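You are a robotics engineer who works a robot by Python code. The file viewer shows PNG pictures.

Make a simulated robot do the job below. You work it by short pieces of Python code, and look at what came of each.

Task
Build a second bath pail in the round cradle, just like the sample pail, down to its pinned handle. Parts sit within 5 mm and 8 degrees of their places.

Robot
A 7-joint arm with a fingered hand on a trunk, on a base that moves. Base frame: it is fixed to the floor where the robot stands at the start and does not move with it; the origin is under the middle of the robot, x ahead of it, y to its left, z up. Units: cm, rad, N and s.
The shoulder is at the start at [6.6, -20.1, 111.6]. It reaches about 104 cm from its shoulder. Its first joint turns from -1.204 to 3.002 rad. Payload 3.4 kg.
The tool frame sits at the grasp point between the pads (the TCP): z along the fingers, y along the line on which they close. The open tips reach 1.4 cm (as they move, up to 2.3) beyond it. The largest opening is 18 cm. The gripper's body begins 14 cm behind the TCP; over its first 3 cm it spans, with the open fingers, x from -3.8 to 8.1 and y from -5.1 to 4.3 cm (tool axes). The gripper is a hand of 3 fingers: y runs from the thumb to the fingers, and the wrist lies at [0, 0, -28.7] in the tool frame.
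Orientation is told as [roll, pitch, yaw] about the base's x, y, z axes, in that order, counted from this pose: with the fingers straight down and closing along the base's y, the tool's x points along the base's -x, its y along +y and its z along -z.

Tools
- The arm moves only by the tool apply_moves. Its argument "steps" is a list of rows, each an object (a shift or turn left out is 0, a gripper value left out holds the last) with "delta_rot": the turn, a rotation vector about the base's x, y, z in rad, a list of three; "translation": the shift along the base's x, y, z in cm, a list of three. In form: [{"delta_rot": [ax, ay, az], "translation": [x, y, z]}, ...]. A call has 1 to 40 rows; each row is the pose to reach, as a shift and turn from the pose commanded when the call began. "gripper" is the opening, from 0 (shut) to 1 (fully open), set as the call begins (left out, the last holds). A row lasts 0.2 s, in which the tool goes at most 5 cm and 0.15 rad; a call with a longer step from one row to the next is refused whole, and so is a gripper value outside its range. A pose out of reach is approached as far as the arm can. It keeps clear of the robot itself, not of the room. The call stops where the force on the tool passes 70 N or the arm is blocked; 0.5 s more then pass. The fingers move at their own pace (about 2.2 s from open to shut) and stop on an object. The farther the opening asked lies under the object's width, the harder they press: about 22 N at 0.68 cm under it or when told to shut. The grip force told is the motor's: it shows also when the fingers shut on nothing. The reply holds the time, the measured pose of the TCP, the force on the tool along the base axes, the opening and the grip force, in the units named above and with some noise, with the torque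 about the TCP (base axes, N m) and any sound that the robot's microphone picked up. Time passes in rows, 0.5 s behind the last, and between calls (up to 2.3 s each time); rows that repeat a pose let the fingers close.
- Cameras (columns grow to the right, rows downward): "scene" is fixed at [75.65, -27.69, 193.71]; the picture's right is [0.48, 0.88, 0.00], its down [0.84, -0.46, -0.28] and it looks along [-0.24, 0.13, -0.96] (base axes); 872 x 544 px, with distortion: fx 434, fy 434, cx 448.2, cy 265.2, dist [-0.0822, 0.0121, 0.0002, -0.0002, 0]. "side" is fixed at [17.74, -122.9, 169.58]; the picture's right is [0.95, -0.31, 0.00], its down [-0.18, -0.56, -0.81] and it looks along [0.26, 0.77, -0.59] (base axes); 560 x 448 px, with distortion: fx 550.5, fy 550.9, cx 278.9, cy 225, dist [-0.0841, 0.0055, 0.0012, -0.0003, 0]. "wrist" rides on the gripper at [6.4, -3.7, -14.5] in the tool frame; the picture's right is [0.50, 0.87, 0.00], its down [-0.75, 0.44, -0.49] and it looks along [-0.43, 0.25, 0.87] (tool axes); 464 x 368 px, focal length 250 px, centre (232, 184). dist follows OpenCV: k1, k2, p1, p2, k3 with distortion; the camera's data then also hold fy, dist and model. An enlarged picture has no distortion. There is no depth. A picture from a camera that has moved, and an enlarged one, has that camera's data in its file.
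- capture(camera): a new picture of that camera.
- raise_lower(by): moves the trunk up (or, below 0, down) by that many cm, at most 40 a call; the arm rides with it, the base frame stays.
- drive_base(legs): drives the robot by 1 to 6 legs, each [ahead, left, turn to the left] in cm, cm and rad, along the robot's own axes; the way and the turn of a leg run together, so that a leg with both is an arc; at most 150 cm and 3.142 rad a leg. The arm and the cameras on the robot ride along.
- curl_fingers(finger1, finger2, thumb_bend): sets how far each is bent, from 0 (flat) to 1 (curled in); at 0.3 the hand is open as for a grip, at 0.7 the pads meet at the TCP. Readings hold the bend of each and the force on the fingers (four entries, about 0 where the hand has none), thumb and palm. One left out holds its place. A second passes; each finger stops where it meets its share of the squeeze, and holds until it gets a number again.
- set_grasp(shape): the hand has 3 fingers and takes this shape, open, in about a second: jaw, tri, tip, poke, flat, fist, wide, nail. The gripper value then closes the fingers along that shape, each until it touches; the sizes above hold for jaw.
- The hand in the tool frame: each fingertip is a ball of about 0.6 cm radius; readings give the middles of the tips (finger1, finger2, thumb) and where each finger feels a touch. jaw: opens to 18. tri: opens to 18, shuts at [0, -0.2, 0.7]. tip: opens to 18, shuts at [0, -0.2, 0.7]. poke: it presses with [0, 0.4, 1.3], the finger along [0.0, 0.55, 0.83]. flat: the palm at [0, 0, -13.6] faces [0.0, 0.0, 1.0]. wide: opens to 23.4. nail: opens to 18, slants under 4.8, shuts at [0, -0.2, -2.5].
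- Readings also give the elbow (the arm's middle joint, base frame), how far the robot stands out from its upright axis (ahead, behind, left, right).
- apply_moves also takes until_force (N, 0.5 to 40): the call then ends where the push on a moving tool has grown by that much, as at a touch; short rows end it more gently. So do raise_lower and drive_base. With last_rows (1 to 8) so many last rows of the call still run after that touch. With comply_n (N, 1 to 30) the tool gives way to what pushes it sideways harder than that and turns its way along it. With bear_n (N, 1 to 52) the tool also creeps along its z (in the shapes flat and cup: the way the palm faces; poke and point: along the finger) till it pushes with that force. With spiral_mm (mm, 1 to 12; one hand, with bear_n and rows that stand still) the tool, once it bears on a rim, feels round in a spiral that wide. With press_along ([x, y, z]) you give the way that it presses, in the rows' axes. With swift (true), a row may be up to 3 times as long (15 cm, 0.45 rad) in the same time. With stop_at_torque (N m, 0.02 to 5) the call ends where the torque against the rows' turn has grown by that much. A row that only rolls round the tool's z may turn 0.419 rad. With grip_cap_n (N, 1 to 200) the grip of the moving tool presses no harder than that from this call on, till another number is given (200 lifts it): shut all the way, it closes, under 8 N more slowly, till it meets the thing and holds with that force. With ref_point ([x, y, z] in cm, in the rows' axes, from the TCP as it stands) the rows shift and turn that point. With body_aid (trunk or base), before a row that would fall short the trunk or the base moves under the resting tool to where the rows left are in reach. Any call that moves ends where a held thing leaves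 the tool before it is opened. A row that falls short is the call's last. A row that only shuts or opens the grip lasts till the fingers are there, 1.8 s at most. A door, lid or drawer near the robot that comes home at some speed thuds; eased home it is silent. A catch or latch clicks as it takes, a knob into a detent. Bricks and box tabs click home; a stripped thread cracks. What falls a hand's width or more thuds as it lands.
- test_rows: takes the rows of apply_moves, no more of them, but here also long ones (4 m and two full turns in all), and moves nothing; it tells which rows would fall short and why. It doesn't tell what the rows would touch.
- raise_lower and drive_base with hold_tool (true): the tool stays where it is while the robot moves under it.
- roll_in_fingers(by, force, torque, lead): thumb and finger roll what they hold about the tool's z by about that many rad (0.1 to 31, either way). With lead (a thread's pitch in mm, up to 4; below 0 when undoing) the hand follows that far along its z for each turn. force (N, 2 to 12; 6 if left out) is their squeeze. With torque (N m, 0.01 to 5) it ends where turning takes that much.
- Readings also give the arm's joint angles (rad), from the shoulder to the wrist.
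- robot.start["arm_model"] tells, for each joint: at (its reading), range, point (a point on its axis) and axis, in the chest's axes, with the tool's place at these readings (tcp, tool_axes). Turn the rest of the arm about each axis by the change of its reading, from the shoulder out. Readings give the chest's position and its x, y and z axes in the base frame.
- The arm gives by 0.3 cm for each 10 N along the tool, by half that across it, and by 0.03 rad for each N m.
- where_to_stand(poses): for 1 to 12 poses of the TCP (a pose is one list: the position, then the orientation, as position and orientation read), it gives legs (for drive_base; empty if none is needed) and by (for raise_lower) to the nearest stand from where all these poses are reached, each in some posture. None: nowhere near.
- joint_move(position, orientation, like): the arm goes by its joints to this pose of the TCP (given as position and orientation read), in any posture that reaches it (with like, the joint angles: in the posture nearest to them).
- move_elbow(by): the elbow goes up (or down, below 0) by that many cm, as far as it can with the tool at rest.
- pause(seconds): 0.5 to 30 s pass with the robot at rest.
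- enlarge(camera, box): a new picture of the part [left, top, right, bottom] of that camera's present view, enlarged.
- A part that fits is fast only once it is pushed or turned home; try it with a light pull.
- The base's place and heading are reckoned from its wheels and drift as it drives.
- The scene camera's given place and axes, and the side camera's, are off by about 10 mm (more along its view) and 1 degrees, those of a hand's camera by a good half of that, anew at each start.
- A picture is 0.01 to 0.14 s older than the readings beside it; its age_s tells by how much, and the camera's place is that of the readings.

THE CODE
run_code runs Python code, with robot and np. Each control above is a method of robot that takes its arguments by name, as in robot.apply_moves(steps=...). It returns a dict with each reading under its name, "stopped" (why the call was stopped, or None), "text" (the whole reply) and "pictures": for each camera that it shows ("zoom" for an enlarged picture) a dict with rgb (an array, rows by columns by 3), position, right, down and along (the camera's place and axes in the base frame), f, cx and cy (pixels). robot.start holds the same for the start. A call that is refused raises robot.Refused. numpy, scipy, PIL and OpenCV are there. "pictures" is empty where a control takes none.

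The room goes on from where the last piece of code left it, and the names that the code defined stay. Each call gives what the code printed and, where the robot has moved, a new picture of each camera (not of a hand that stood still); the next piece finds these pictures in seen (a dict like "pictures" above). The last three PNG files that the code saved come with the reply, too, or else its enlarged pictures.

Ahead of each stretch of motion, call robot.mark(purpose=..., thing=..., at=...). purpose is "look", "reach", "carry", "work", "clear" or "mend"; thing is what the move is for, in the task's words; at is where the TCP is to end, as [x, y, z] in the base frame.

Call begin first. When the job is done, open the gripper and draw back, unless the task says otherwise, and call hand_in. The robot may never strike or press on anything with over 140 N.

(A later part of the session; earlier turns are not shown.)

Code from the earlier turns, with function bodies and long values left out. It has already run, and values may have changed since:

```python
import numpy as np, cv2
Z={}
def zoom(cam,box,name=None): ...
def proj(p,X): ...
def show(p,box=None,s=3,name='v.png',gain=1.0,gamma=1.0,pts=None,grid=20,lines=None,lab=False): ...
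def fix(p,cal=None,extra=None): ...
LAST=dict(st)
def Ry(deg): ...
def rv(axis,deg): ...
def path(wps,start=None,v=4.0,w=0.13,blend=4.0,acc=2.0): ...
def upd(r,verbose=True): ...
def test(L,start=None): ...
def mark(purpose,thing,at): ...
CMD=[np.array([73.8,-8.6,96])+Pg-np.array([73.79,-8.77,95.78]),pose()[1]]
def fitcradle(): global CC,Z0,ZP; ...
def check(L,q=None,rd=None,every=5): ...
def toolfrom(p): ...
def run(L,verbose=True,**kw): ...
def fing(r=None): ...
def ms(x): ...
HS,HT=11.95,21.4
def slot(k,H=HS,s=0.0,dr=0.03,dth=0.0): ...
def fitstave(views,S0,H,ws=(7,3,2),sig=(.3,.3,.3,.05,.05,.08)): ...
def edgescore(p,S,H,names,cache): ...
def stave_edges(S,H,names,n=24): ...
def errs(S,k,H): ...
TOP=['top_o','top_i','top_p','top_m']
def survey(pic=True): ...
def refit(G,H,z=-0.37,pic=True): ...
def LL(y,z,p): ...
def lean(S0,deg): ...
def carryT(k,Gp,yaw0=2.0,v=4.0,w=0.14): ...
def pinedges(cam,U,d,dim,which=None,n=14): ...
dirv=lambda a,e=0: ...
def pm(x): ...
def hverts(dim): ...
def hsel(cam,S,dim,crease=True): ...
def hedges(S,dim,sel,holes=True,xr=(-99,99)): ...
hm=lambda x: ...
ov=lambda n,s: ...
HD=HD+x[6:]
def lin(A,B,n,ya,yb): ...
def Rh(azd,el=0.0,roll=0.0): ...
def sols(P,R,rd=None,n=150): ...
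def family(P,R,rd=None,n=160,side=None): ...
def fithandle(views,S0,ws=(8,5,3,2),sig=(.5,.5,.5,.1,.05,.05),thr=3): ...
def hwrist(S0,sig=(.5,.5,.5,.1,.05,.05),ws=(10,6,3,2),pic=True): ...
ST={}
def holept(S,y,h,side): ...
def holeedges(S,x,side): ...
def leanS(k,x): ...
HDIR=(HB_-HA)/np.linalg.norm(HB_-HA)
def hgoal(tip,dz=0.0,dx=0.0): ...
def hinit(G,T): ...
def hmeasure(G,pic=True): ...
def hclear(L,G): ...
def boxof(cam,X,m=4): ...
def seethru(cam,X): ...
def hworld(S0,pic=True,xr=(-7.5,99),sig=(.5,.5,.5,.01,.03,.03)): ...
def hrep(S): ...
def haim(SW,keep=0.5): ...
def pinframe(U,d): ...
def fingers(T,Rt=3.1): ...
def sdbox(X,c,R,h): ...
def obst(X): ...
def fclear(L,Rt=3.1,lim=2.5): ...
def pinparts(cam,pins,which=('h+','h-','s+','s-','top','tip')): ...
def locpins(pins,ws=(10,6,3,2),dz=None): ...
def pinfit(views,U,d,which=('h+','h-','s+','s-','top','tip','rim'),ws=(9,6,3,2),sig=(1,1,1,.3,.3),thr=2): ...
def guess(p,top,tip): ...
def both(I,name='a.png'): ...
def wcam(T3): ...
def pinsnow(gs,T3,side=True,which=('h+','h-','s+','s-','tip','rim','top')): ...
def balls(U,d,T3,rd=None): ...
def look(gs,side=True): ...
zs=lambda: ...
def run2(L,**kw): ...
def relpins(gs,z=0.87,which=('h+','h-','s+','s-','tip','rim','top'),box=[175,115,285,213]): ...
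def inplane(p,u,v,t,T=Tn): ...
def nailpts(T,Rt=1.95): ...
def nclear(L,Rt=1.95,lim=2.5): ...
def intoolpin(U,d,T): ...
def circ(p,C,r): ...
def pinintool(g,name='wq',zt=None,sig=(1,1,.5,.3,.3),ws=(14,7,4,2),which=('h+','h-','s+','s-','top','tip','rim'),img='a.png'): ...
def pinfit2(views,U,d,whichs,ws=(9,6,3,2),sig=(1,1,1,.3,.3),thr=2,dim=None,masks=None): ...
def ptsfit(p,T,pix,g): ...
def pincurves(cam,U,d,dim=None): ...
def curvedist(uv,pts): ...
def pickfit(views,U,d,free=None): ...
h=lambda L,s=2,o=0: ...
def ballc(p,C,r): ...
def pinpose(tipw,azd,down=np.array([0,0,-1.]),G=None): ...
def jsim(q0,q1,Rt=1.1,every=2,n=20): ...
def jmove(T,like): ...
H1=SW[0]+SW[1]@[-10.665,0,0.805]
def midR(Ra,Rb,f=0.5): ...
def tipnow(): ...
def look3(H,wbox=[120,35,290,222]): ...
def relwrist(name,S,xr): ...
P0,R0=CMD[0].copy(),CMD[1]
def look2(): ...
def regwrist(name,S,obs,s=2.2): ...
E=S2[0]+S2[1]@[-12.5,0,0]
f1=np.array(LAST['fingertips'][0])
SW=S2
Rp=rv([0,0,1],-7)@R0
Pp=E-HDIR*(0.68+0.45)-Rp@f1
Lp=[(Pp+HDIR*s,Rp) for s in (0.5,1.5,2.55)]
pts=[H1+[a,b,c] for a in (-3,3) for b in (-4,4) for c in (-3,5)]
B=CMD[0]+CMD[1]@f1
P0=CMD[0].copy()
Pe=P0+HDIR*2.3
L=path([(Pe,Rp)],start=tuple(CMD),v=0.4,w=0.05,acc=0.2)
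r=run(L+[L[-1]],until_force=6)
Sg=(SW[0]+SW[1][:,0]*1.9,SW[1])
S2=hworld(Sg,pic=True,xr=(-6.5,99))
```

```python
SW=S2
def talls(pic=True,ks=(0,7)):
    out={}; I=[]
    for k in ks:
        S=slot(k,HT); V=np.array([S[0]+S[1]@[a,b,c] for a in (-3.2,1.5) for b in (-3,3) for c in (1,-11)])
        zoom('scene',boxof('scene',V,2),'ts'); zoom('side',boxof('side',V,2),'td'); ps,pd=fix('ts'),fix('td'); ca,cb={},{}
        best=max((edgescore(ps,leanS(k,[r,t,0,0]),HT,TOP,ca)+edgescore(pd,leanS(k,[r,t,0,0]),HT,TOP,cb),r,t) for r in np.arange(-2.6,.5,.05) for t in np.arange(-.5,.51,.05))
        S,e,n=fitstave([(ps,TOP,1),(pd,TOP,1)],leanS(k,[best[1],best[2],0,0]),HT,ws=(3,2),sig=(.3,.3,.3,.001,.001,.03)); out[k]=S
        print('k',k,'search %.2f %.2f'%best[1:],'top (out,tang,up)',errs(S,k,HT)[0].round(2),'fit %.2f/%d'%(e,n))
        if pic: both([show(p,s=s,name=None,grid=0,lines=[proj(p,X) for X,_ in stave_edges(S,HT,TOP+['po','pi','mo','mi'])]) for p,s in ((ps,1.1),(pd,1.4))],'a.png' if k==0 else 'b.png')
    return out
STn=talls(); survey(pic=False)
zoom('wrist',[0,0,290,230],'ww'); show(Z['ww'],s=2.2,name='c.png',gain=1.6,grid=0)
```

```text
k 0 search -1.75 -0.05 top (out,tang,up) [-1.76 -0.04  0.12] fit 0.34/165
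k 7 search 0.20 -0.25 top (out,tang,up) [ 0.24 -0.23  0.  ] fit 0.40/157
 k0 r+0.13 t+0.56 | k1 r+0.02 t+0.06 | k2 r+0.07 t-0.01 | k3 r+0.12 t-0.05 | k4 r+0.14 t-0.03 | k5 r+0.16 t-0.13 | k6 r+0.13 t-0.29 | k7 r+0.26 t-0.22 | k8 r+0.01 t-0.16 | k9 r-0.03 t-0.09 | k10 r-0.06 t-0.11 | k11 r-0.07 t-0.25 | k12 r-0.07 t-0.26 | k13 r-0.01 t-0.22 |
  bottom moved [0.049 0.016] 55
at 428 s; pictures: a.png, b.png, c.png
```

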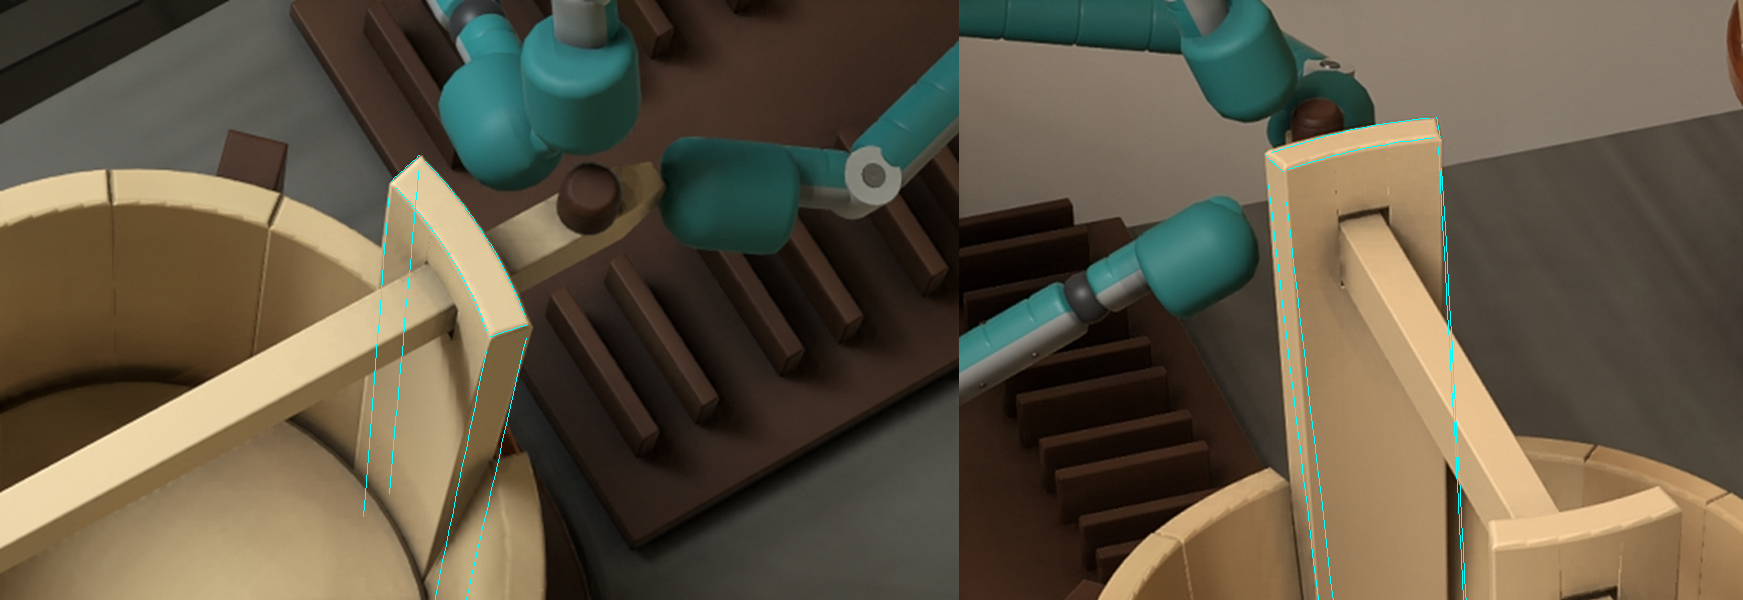

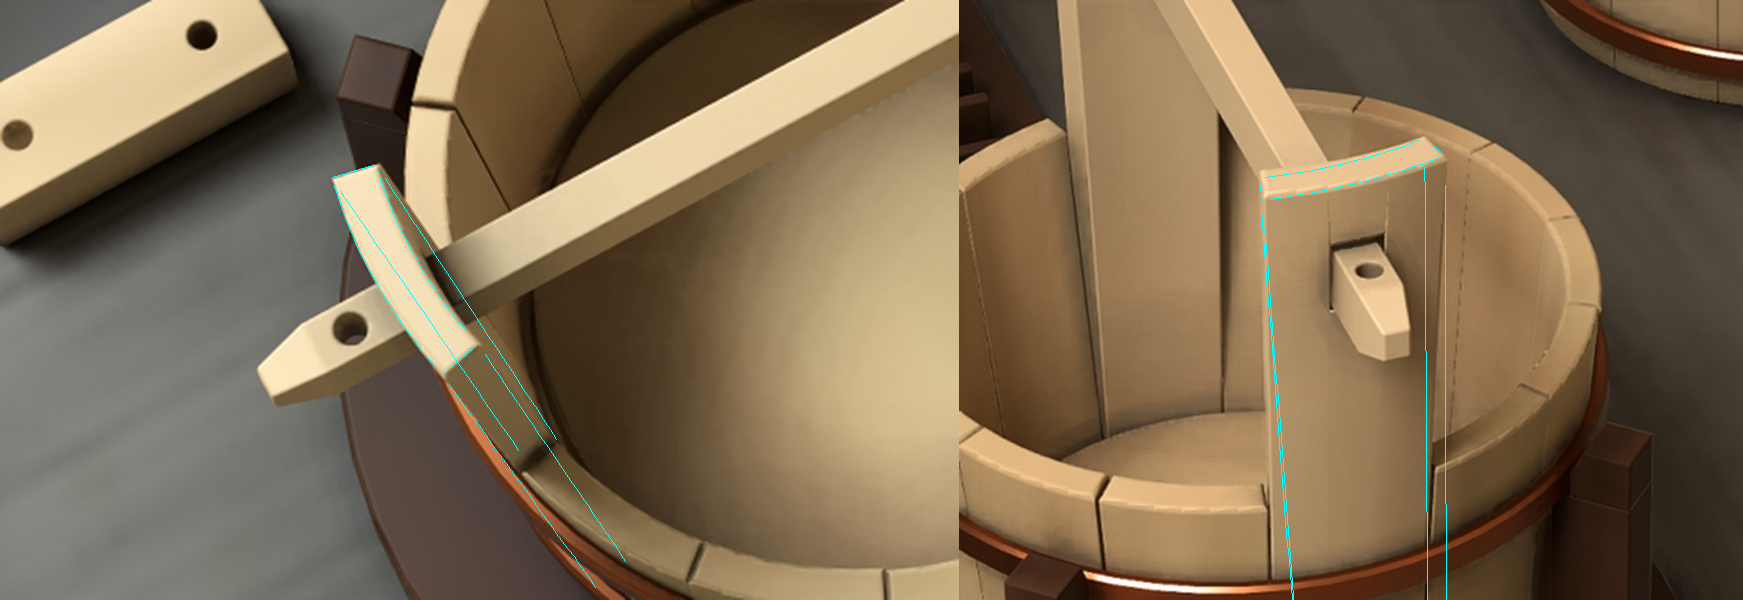

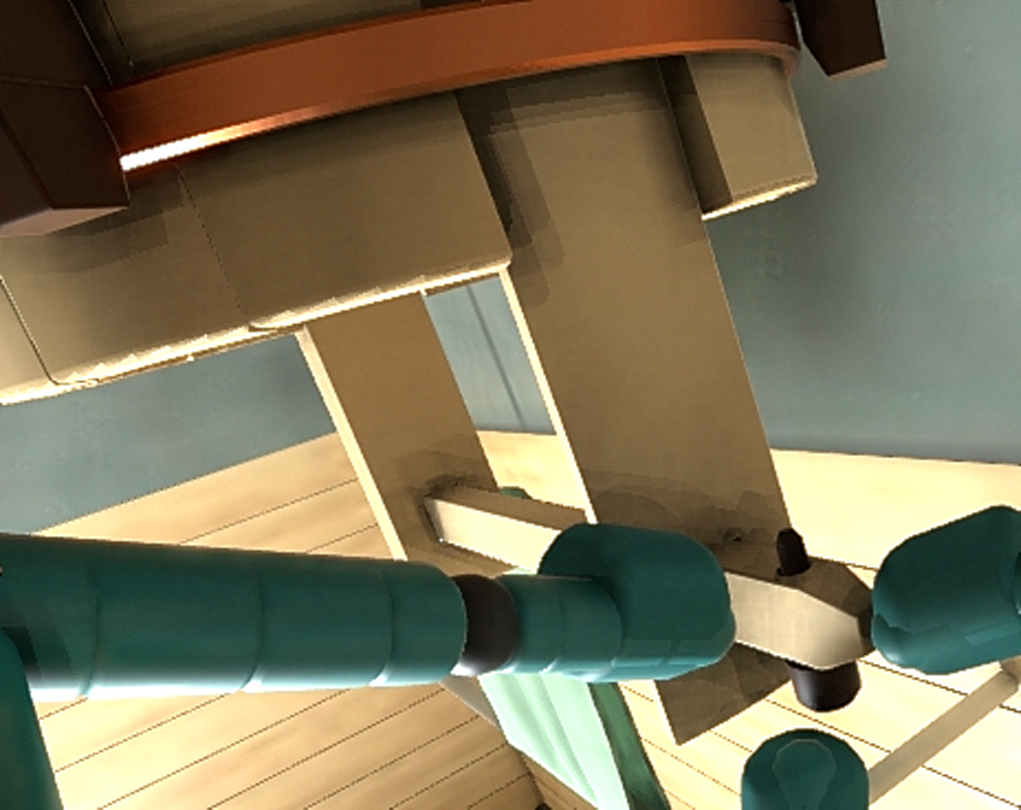

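```python
ST_old=dict(ST); ST[0]=STn[0]; ST[7]=STn[7]
E=SW[0]+SW[1]@[-12.5,0,0]; print('end',E)
Rm=Ry(1.5); fb=1.67*np.array([-0.866,0.5,0])+[0,0,0.78]
Pm=E-HDIR*(0.62+0.3)-Rm@fb; print(Pm)
for nm,S in (('now',ST[0]),('home',ST_old[0])):
    X=holept(S,1.45,96.05-Z0,-1); print(nm,X,'thumb R',(Pm[1]-(X[1]-0.62)).round(2))
P0,R0=CMD[0].copy(),CMD[1]
Pa=P0+[-0.8,2.2,0.3]; Pb=Pa+[-0.5,1.0,7.5]; Pc=Pm+[0,0,7.0]
L=path([(Pa,R0,2.0),(Pb,midR(R0,Rm,0.12)),(Pc+[1.5,0.5,4],midR(R0,Rm,0.6)),(Pc,Rm)],start=tuple(CMD),v=4,w=0.12,blend=3)
print(len(L),test(L+path([(Pm,Rm)],start=L[-1],v=3)))
nclear(L[:8],1.95,3); fclear(L[7:],6.5,4); fclear([(Pm,Rm)],np.array([3.5,1.67,6.5]),3)
for i,T in enumerate(L): print(i,T[0].round(1),T[1][:,2].round(2))
```

```text
end [48.362  0.316 96.099]
[46.913  0.363 96.879]
now [47.24  -5.159 96.069] thumb R 6.14
home [47.023 -3.524 96.038] thumb R 4.51
21 would fall short: row 12, 13, 14, 15, 16, 17, 18, 19, 20, 21, 22, 23, 24, 25 (row 12: joint 2, 6 at its end (1 is at the shoulder); short by 0.6 cm and 0.122 rad; another posture of the arm reaches the last pose; with body_aid the robot looks for a place from which the rows are in reach)
fingertips at the last pose, as now bent (base frame): [[45.0, 1.5, 99.3], [48.4, 1.6, 99.3], [46.8, -1.5, 99.3]]
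{'handle': (1.4, 0, 0)}
{'tall': (3.84, 13, 32)}
{'tall': (0.3, 0, 32), 'handle': (-0.12, 0, 36)}
0 [48.3 -0.9 96.6] [ 0.68 -0.73 -0.03]
1 [47.9  0.4 97.9] [ 0.7  -0.71 -0.05]
2 [ 47.6   0.8 101.1] [ 0.73 -0.67 -0.11]
3 [ 47.5   1.2 104.1] [ 0.77 -0.62 -0.19]
4 [ 47.6   1.2 104.7] [ 0.79 -0.56 -0.26]
5 [ 47.7   1.1 105.1] [ 0.8  -0.51 -0.33]
6 [ 47.8   1.1 105.6] [ 0.79 -0.45 -0.41]
7 [ 47.9   1.1 106. ] [ 0.78 -0.4  -0.48]
8 [ 48.    1.  106.4] [ 0.76 -0.34 -0.55]
9 [ 48.1   1.  106.8] [ 0.73 -0.29 -0.62]
10 [ 48.2   0.9 107.2] [ 0.68 -0.24 -0.69]
11 [ 48.3   0.9 107.6] [ 0.63 -0.19 -0.75]
12 [ 48.3   0.8 107.6] [ 0.57 -0.15 -0.81]
13 [ 48.1   0.8 107.1] [ 0.5  -0.11 -0.86]
14 [ 47.9   0.7 106.5] [ 0.43 -0.08 -0.9 ]
15 [ 47.7   0.6 106. ] [ 0.34 -0.05 -0.94]
16 [ 47.5   0.6 105.4] [ 0.26 -0.03 -0.97]
17 [ 47.3   0.5 104.9] [ 0.17 -0.01 -0.99]
18 [ 47.1   0.4 104.3] [ 0.08 -0.   -1.  ]
19 [ 47.    0.4 104. ] [ 0.02 -0.   -1.  ]
20 [ 46.9   0.4 103.9] [ 0.  0. -1.]
at 428 s; pictures: scene, wrist, side
```

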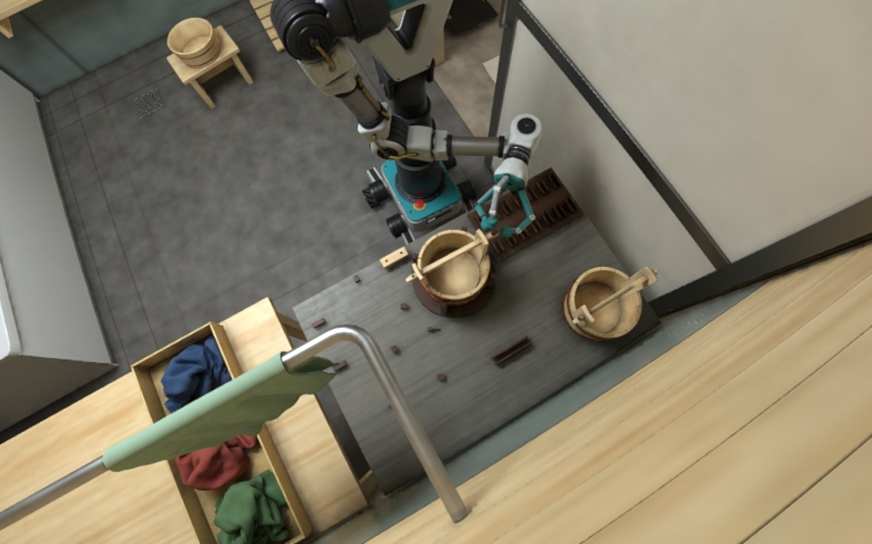

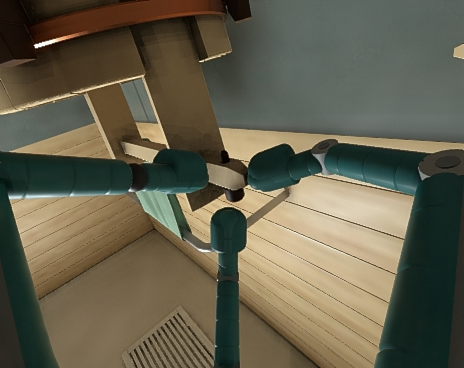

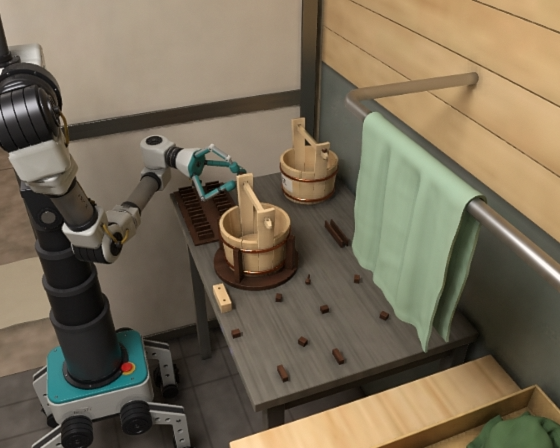

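```python
def Rlev(azd,roll=0):
    z=dirv(np.radians(azd),0); x=np.array([0,0,-1.]); return np.c_[x,np.cross(z,x),z]@rv([0,0,1],roll)
fb=2.25*np.array([-0.866,0.5,0])+[0,0,0.78]
for az in (0,-5,-10,-15):
    Rm=Rlev(az); Pm=E-HDIR*(0.62+0.25)-Rm@fb; Pb=Pm-4.3*Rm[:,2]
    Pa=P0+[-1.9,1.7,0]
    L=path([(Pa,R0,2.0),(Pb,Rm)],start=tuple(CMD),v=3,w=0.12,blend=2)+path([(Pm,Rm)],start=(Pb,Rm),v=1.5)
    print(az,Pm.round(2),len(L),test(L))
    print('    thumb',[(Pm+Rm@[0,-R_,0.75]).round(2) for R_ in (6.8,4.5)])
for nm,S in (('now',ST[0]),('home',ST_old[0])):
    print(nm,[holept(S,y,94.2-Z0,-1).round(2) for y in (0,0.7,1.3,2.0)])
```

```text
0 [47.56  0.06 94.15] 16 every row is in reach
fingertips at the last pose, as now bent (base frame): [[44.9, 1.2, 92.3], [44.9, 1.2, 95.7], [44.9, -1.8, 94.0]]
    thumb [array([48.31, -6.74, 94.15]), array([48.31, -4.44, 94.15])]
-5 [47.46  0.13 94.15] 16 every row is in reach
fingertips at the last pose, as now bent (base frame): [[44.9, 1.5, 92.3], [44.9, 1.5, 95.7], [44.6, -1.5, 94.0]]
    thumb [array([47.62, -6.71, 94.15]), array([47.82, -4.41, 94.15])]
-10 [47.37  0.21 94.15] 15 every row is in reach
fingertips at the last pose, as now bent (base frame): [[44.9, 1.8, 92.3], [44.9, 1.8, 95.7], [44.4, -1.2, 94.0]]
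    thumb [array([46.93, -6.61, 94.15]), array([47.33, -4.35, 94.15])]
-15 [47.29  0.3  94.15] 15 every row is in reach
fingertips at the last pose, as now bent (base frame): [[45.0, 2.1, 92.3], [45.0, 2.1, 95.7], [44.2, -0.8, 94.0]]
    thumb [array([46.26, -6.46, 94.15]), array([46.85, -4.24, 94.15])]
now [array([48.68, -5.02, 94.27]), array([48.02, -5.06, 94.25]), array([47.45, -5.14, 94.22]), array([46.8 , -5.28, 94.19])]
home [array([48.4 , -3.55, 94.19]), array([47.74, -3.59, 94.19]), array([47.17, -3.67, 94.19]), array([46.52, -3.81, 94.19])]
at 428 s; pictures: scene, wrist, side
```

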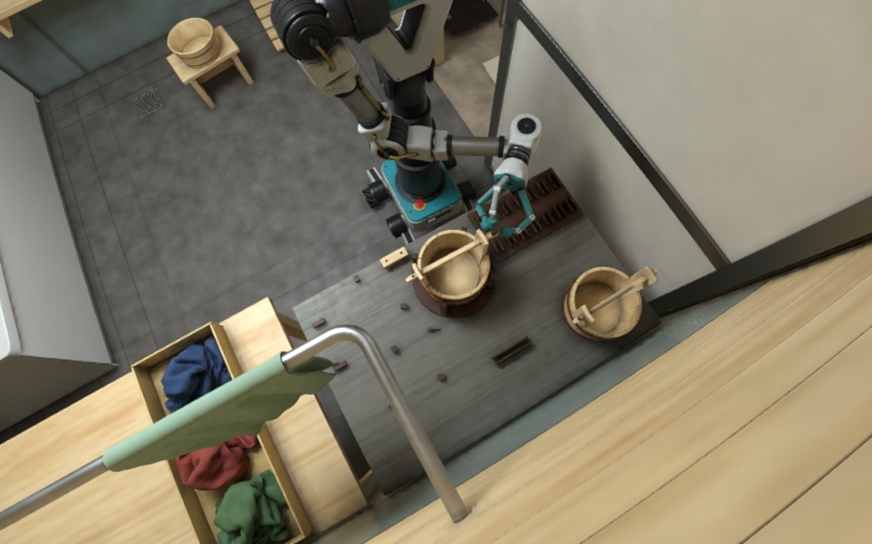

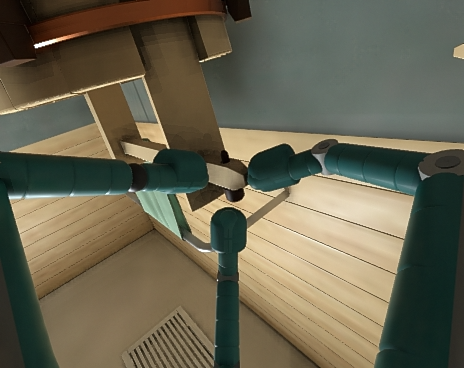

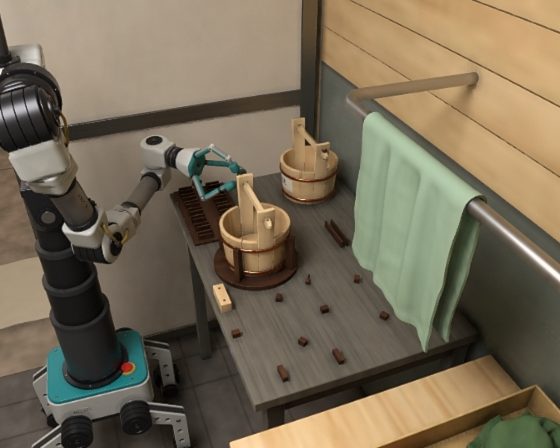

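```python
Rm=Rlev(-5); Pm=E-HDIR*(0.62+0.25)-Rm@fb; Pb=Pm-4.6*Rm[:,2]
Pa=P0+[-2.6,2.2,0]; Pa2=np.array([43.2,1.0,95.6])
L=path([(Pa,R0,2.0),(Pa2,midR(R0,Rm,0.35)),(Pb,Rm)],start=tuple(CMD),v=3,w=0.12,blend=2.5)
print(len(L),test(L)); nclear(L,1.95,3)
for i,T in enumerate(L):
    print(i,T[0].round(1),end=' ')
    for R_ in (3,5,6.8): fclear([T],R_,1.8)
check(L,every=4)
```

```text
12 every row is in reach
fingertips at the last pose, as now bent (base frame): [[40.3, 1.9, 92.3], [40.3, 1.9, 95.7], [40.1, -1.1, 94.0]]
{'handle': (1.09, 0, 1)}
0 [47.8 -1.2 96.5] {'tall': (0.47, 0, 33), 'handle': (0.85, 0, 2)}
{'pail': (1.75, 0, 38), 'tall': (0.38, 0, 32)}
{'pail': (0.51, 0, 38), 'tall': (1.4, 0, 32)}
1 [46.3  0.  96.4] {'handle': (0.62, 0, 0)}
{}
{'pail': (1.29, 0, 36)}
2 [45.3  0.5 96.2] {'handle': (1.19, 0, 0)}
{}
{'pail': (1.73, 0, 36)}
3 [44.3  0.7 95.9] {}
{}
{}
4 [43.5  0.9 95.7] {}
{}
{}
5 [43.2  0.9 95.4] {}
{}
{}
6 [43.1  0.9 95.2] {}
{}
{}
7 [43.1  0.8 94.9] {}
{}
{}
8 [43.   0.7 94.7] {}
{}
{}
9 [42.9  0.6 94.4] {}
{}
{}
10 [42.9  0.6 94.2] {}
{}
{}
11 [42.9  0.5 94.2] {}
{}
{}
0 [47.8 -1.2 96.5] [ 0.16 -0.19 -1.    1.39 -1.54 -1.84  0.72] elb [ 10. -10.  92.] wr [28. 20. 97.] 0.000
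4 [43.5  0.9 95.7] [ 0.08 -0.03 -1.17  1.54 -1.58 -1.76  0.49] elb [  6. -16.  90.] wr [20. 17. 94.] 0.000
8 [43.   0.7 94.7] [ 0.07  0.23 -1.29  1.77 -1.5  -1.55  0.19] elb [  5. -26.  90.] wr [15.  8. 93.] 0.000
11 [42.9  0.5 94.2] [ 0.08  0.38 -1.32  1.9  -1.42 -1.42  0.02] elb [  6. -31.  91.] wr [14.  3. 94.] 0.000
{}
at 428 s; pictures: scene, wrist, side
```

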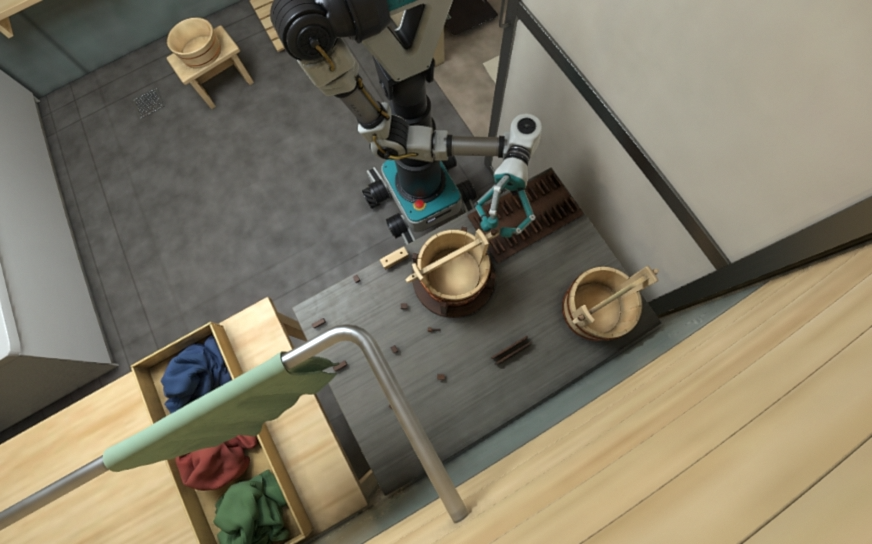

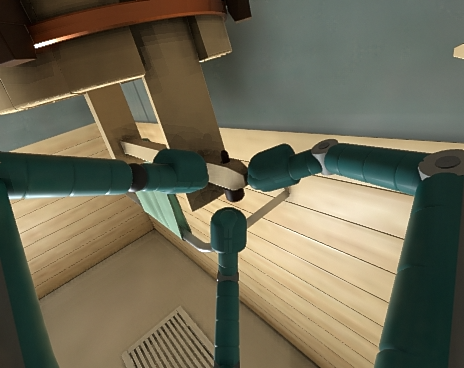

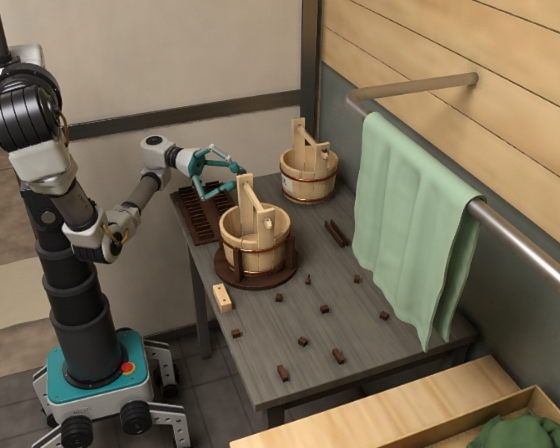

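```python
Rm=Rlev(-7); Pm=E-HDIR*(0.62+0.25)-Rm@fb; Pb=Pm-4.4*Rm[:,2]
L=path([(Pa,R0,2.0),(Pa2,midR(R0,Rm,0.35)),(Pb,Rm)],start=tuple(CMD),v=3,w=0.12,blend=2.5)
print(test(L))
mark('mend','tall stave',Pm)
r=run(L[:4],until_force=8) if False else run(L[:4])
r=run(L[4:],gripper=12.4/18); fing()
r=upd(robot.curl_fingers(finger2=0.63)); fing(); print(r['joint angles'],r['elbow'])
STn=talls(pic=False); S2=hworld(SW,pic=False,xr=(-8,99))
```

```text
every row is in reach
fingertips at the last pose, as now bent (base frame): [[40.5, 2.2, 92.3], [40.5, 2.1, 95.7], [40.2, -0.8, 94.0]]
t 429.4 P [44.18  1.   95.78] O [  92.02  -54.72 -130.41] F [-0.2, 0.7, 0.3] M [-0.04, 0.01, 0.0] w 2.67 ff 0.1 stop None
   err [-0.028  0.122 -0.159] [0.12 0.02 0.07]
t 431.4 P [42.9   0.71 94.08] O [ 67.15 -89.95 -74.31] F [0.1, 0.2, -0.6] M [0.02, -0.01, -0.01] w 12.35 ff 0.1 stop None
   err [-0.01  -0.171 -0.07 ] [ 0.04  0.01 -0.16]
   tips [[5.92, 3.43, 0.67], [-5.77, 3.34, 0.69], [0.0, -6.82, 0.67]] ff [0.1, 0.1, 0.0, 0.0, 0.0, 0.0] touch None bend [0.42, 0.43, 0.43] meanF None
t 432.9 P [42.91  0.71 94.07] O [ 43.14 -90.01 -50.02] F [-0.4, 0.4, -0.5] M [-0.02, 0.01, 0.03] w 10.39 ff 0.0 stop None
   tips [[5.92, 3.43, 0.67], [-3.8, 2.17, 0.73], [0.0, -6.82, 0.67]] ff [0.0, 0.1, 0.0, 0.1, 0.0, 0.1] touch None bend [0.42, 0.53, 0.43] meanF [0.0, 0.21, -0.02]
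[0.014, 0.321, -1.251, 1.873, -1.477, -1.388, 0.003] [3.42, -29.36, 90.57]
k 0 search -1.75 -0.05 top (out,tang,up) [-1.76 -0.04  0.13] fit 0.41/170
k 7 search 0.20 -0.20 top (out,tang,up) [ 0.23 -0.19  0.02] fit 0.36/126
   tip (along,left,up) [21.761 -0.128 -0.152] grip [-0.238  0.037 -0.081] at hole0 [ 0.035 -0.082] at hole7 [-0.104 -0.142] roll 1.2
   fit 0.25/406
at 433 s; pictures: scene, wrist, side, 697_zoom.png, 699_zoom.png, 701_zoom.png
```

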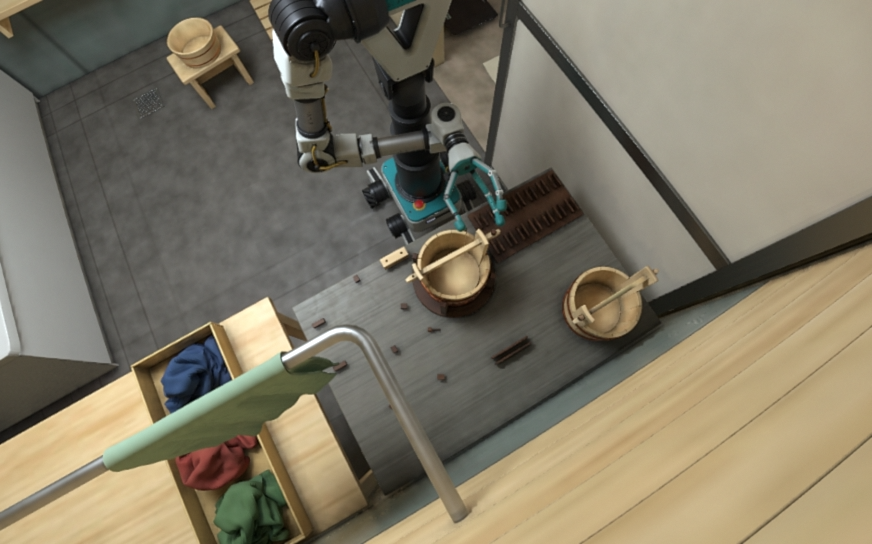

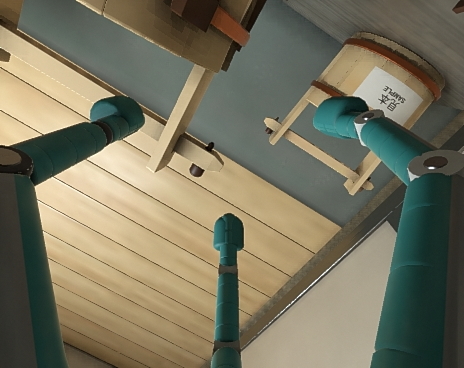

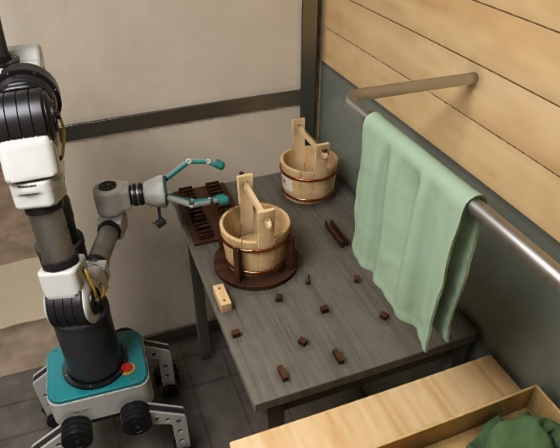

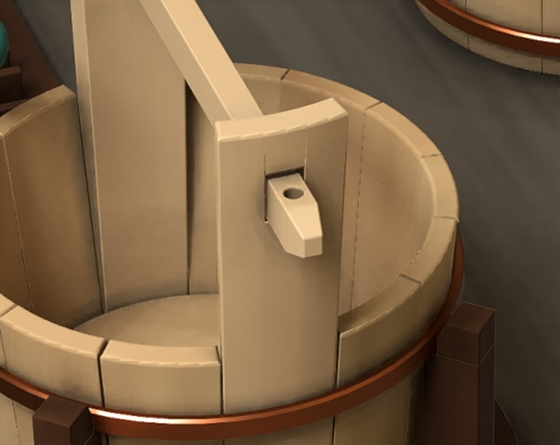

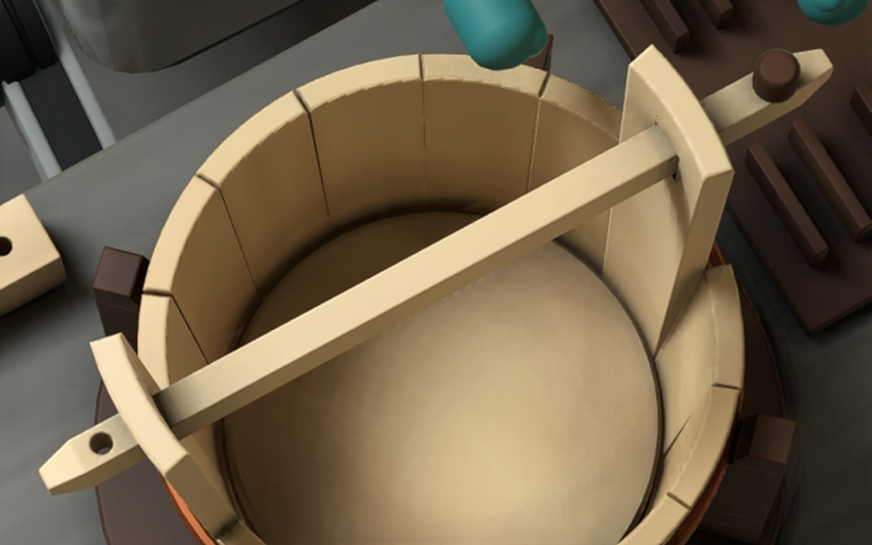

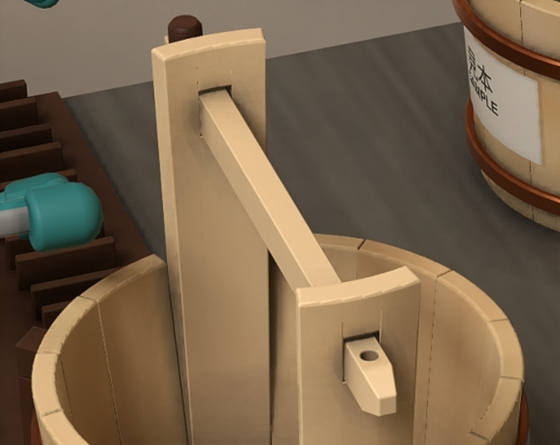

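```python
SW=S2
Pm2=Pm+[0,0.2,0.03]
L=path([(Pm2,Rm)],start=tuple(CMD),v=0.9,w=0.1,acc=0.4); print(len(L)); fclear(L,np.array([6.8,2.25,6.8]),2)
r=run(L+[L[-1]],until_force=4); fing()
def lookm():
    pts=[H1+[a,b,c] for a in (-3,3) for b in (-8,3) for c in (-4,3)]
    zoom('scene',boxof('scene',pts,1),'is'); zoom('wrist',[70,70,290,245],'iw'); T=toolfrom(Z['iw'])
    Bs=[T[0]+T[1]@np.array(t) for t in LAST['fingertips'][1:]]; print(np.round(Bs,2))
    both([show(p,s=s,name=None,gain=1.4,grid=40,lines=[proj(p,X) for X,_ in hedges(SW,HD,hsel(p['position'],SW,HD))]+[ballc(p,B,0.6) for B in Bs]) for p,s in ((fix('is'),1.2),(fix('iw'),1.8))])
lookm()
```

```text
6
{'tall': (0.59, 4, 32), 'handle': (0.55, 5, 16)}
t 435.1 P [47.33  0.66 94.08] O [ 75.97 -90.07 -82.96] F [0.6, 0.1, -0.1] M [0.03, 0.0, 0.02] w 10.39 ff 0.1 stop None
   err [ 0.053  0.116 -0.1  ] [-0.07 -0.01  0.01]
   tips [[5.92, 3.43, 0.67], [-1.92, 1.14, 0.76], [0.0, -6.82, 0.67]] ff [0.0, 0.0, 0.0, 0.0, 0.1, 0.1] touch None bend [0.42, 0.63, 0.43] meanF None
[[48.14  1.48 96.11]
 [47.08 -6.41 94.19]]
at 435 s; pictures: scene, wrist, side, a.png
```

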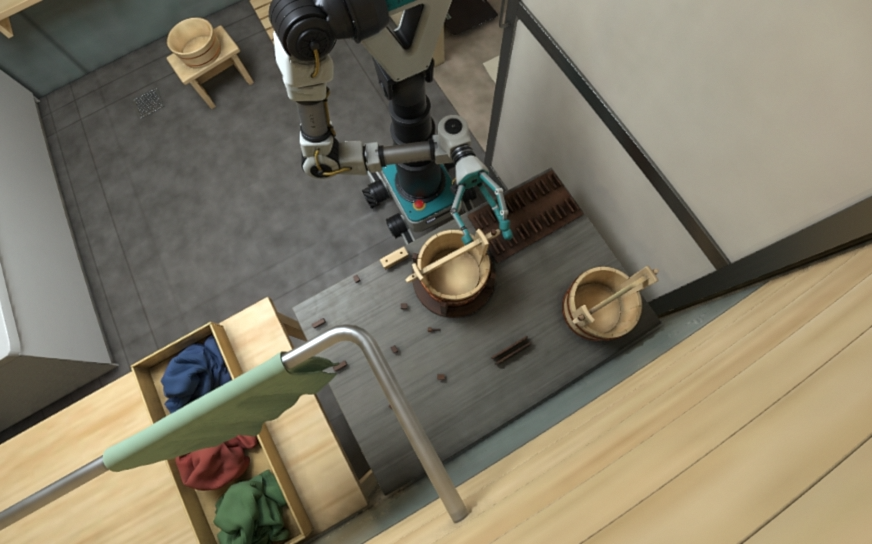

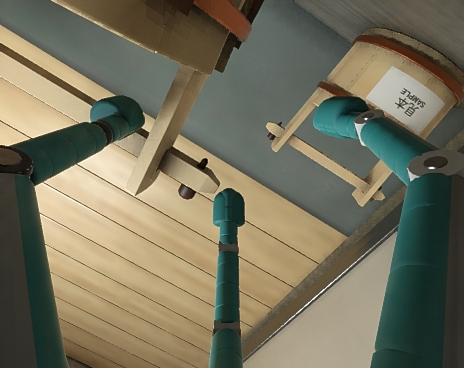

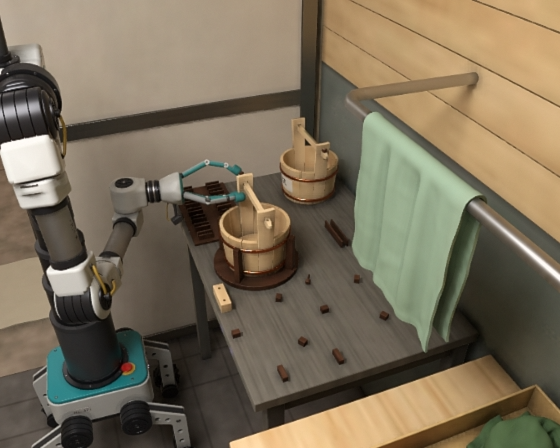

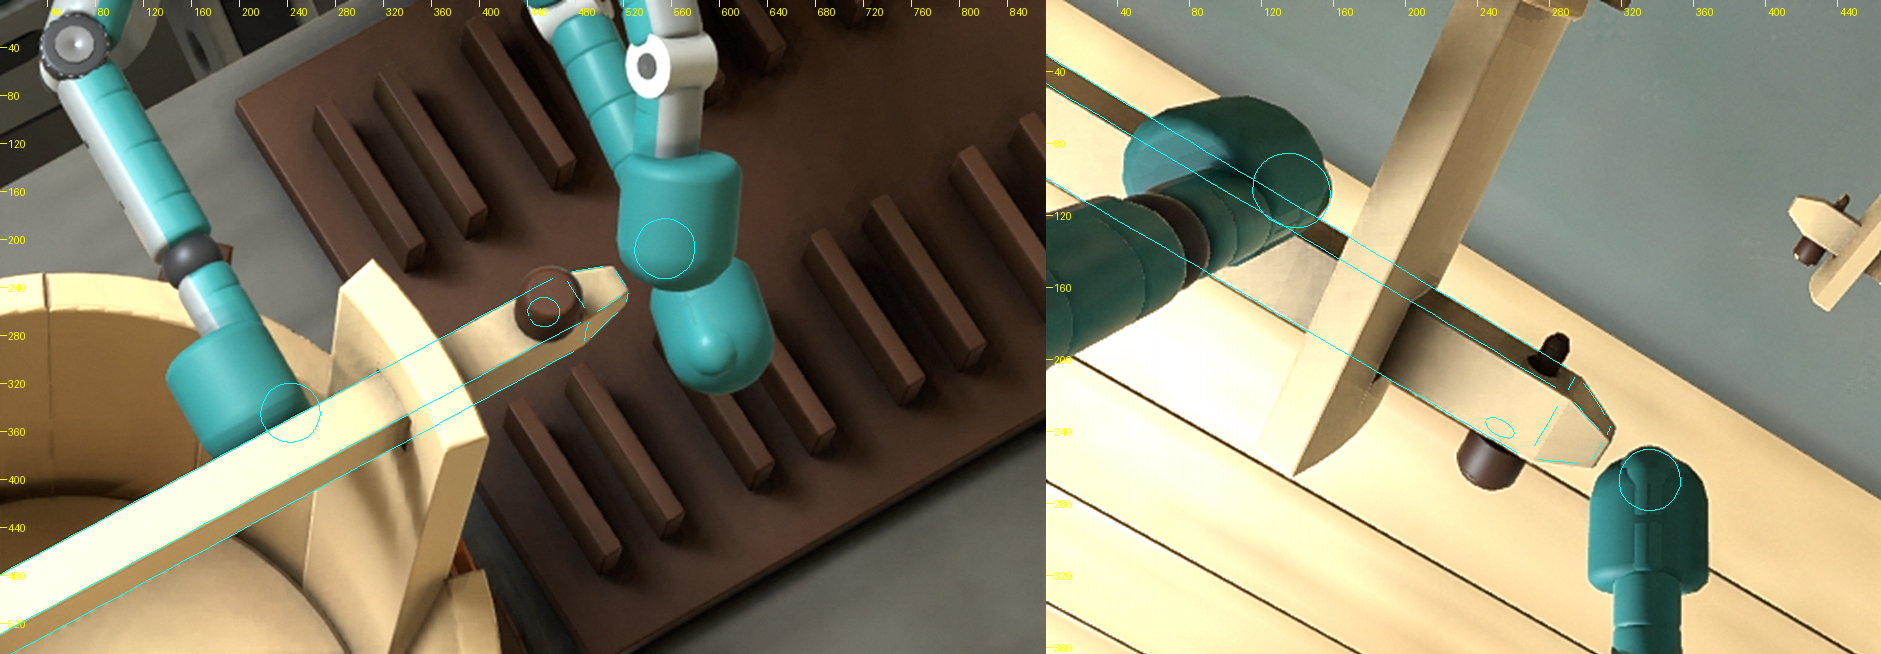

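```python
P0=CMD[0].copy()
r=run([(P0+[0.1,-0.2,0],Rm),(P0+[0.18,-0.38,0],Rm),(P0+[0.18,-0.38,0],Rm)],until_force=3)
r=upd(robot.curl_fingers(thumb_bend=0.512)); fing()
STn=talls(pic=False); S2=hworld(SW,pic=False,xr=(-5,99)); lookm()
```

```text
t 436.0 P [47.34  0.04 94.17] O [ 50.02 -89.95 -56.95] F [0.4, 1.2, 0.2] M [0.02, -0.03, 0.01] w 10.39 ff 0.1 stop None
   err [-0.117 -0.124 -0.01 ] [0.04 0.02 0.07]
t 437.1 P [47.34  0.04 94.14] O [ 23.78 -90.01 -30.65] F [-0.3, 0.1, -0.7] M [0.01, -0.02, 0.0] w 8.8 ff 0.2 stop None
   tips [[5.92, 3.43, 0.67], [-1.92, 1.14, 0.76], [-0.06, -4.99, 0.71]] ff [0.0, 0.1, 0.0, 0.0, 0.1, 0.1] touch None bend [0.42, 0.63, 0.51] meanF [-0.11, -0.01, 0.02]
k 0 search -1.05 -0.05 top (out,tang,up) [-1.   -0.06  0.06] fit 0.34/153
k 7 search 0.20 -0.20 top (out,tang,up) [ 0.23 -0.19  0.02] fit 0.34/124
   tip (along,left,up) [21.824 -0.136 -0.148] grip [-0.175  0.032 -0.105] at hole0 [ 0.03  -0.105] at hole7 [-0.111 -0.141] roll 1.2
   fit 0.25/356
[[48.36  1.   96.06]
 [47.57 -5.08 94.19]]
at 437 s; pictures: scene, wrist, side, a.png
```

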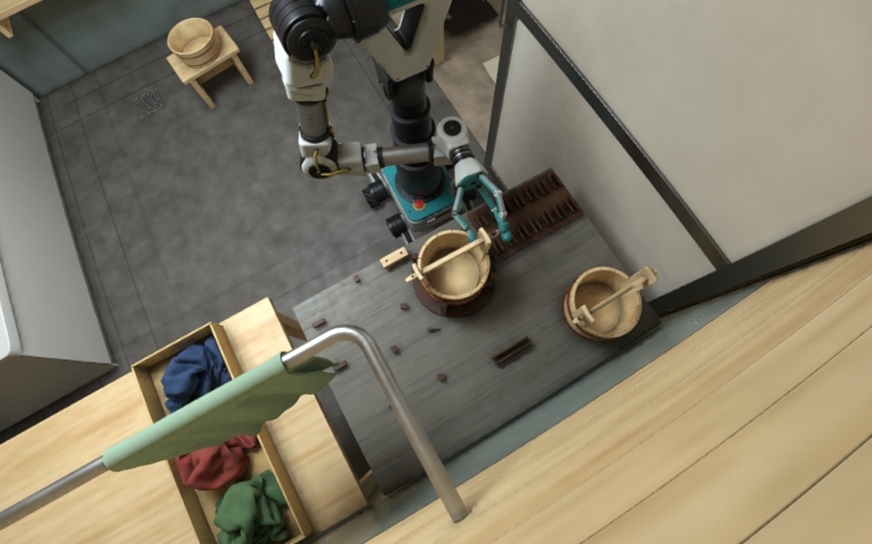

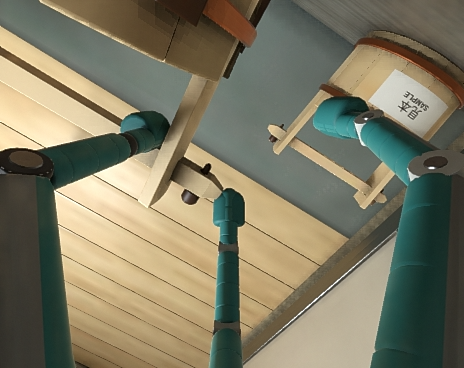

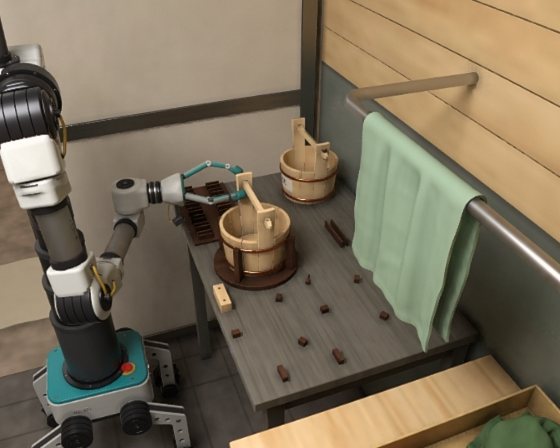

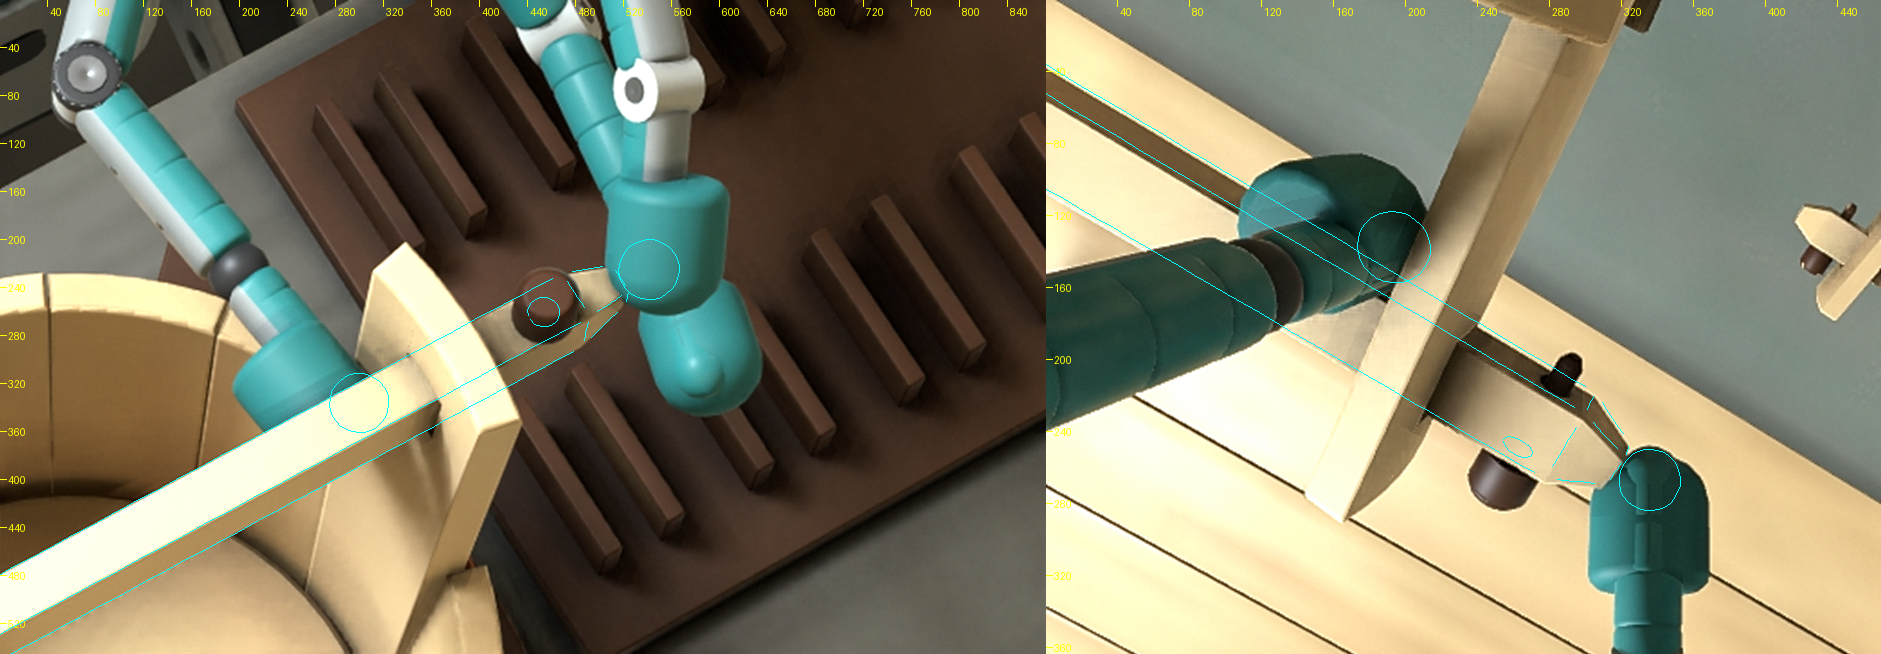

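```python
r=upd(robot.curl_fingers(thumb_bend=0.549)); fing()
STn=talls(pic=False); S2=hworld(SW,pic=False,xr=(-5,99)); lookm()
```

```text
t 438.0 P [47.34  0.04 94.15] O [ 32.72 -89.9  -39.71] F [-0.5, 0.9, 0.7] M [0.0, -0.01, 0.0] w 8.21 ff 0.1 stop None
   tips [[5.92, 3.43, 0.67], [-1.92, 1.14, 0.76], [0.02, -4.29, 0.79]] ff [0.0, 0.0, 0.1, 0.0, 0.1, 0.0] touch None bend [0.42, 0.63, 0.54] meanF [0.19, -0.3, 0.05]
k 0 search -0.15 -0.10 top (out,tang,up) [-0.1  -0.09  0.02] fit 0.35/146
k 7 search 0.20 -0.20 top (out,tang,up) [ 0.23 -0.19  0.02] fit 0.33/125
   tip (along,left,up) [21.825 -0.14  -0.134] grip [-0.174  0.045 -0.158] at hole0 [ 0.043 -0.158] at hole7 [-0.113 -0.137] roll 1.1
   fit 0.25/354
[[48.36  0.99 96.06]
 [47.73 -4.4  94.11]]
at 438 s; pictures: scene, wrist, side, a.png
```

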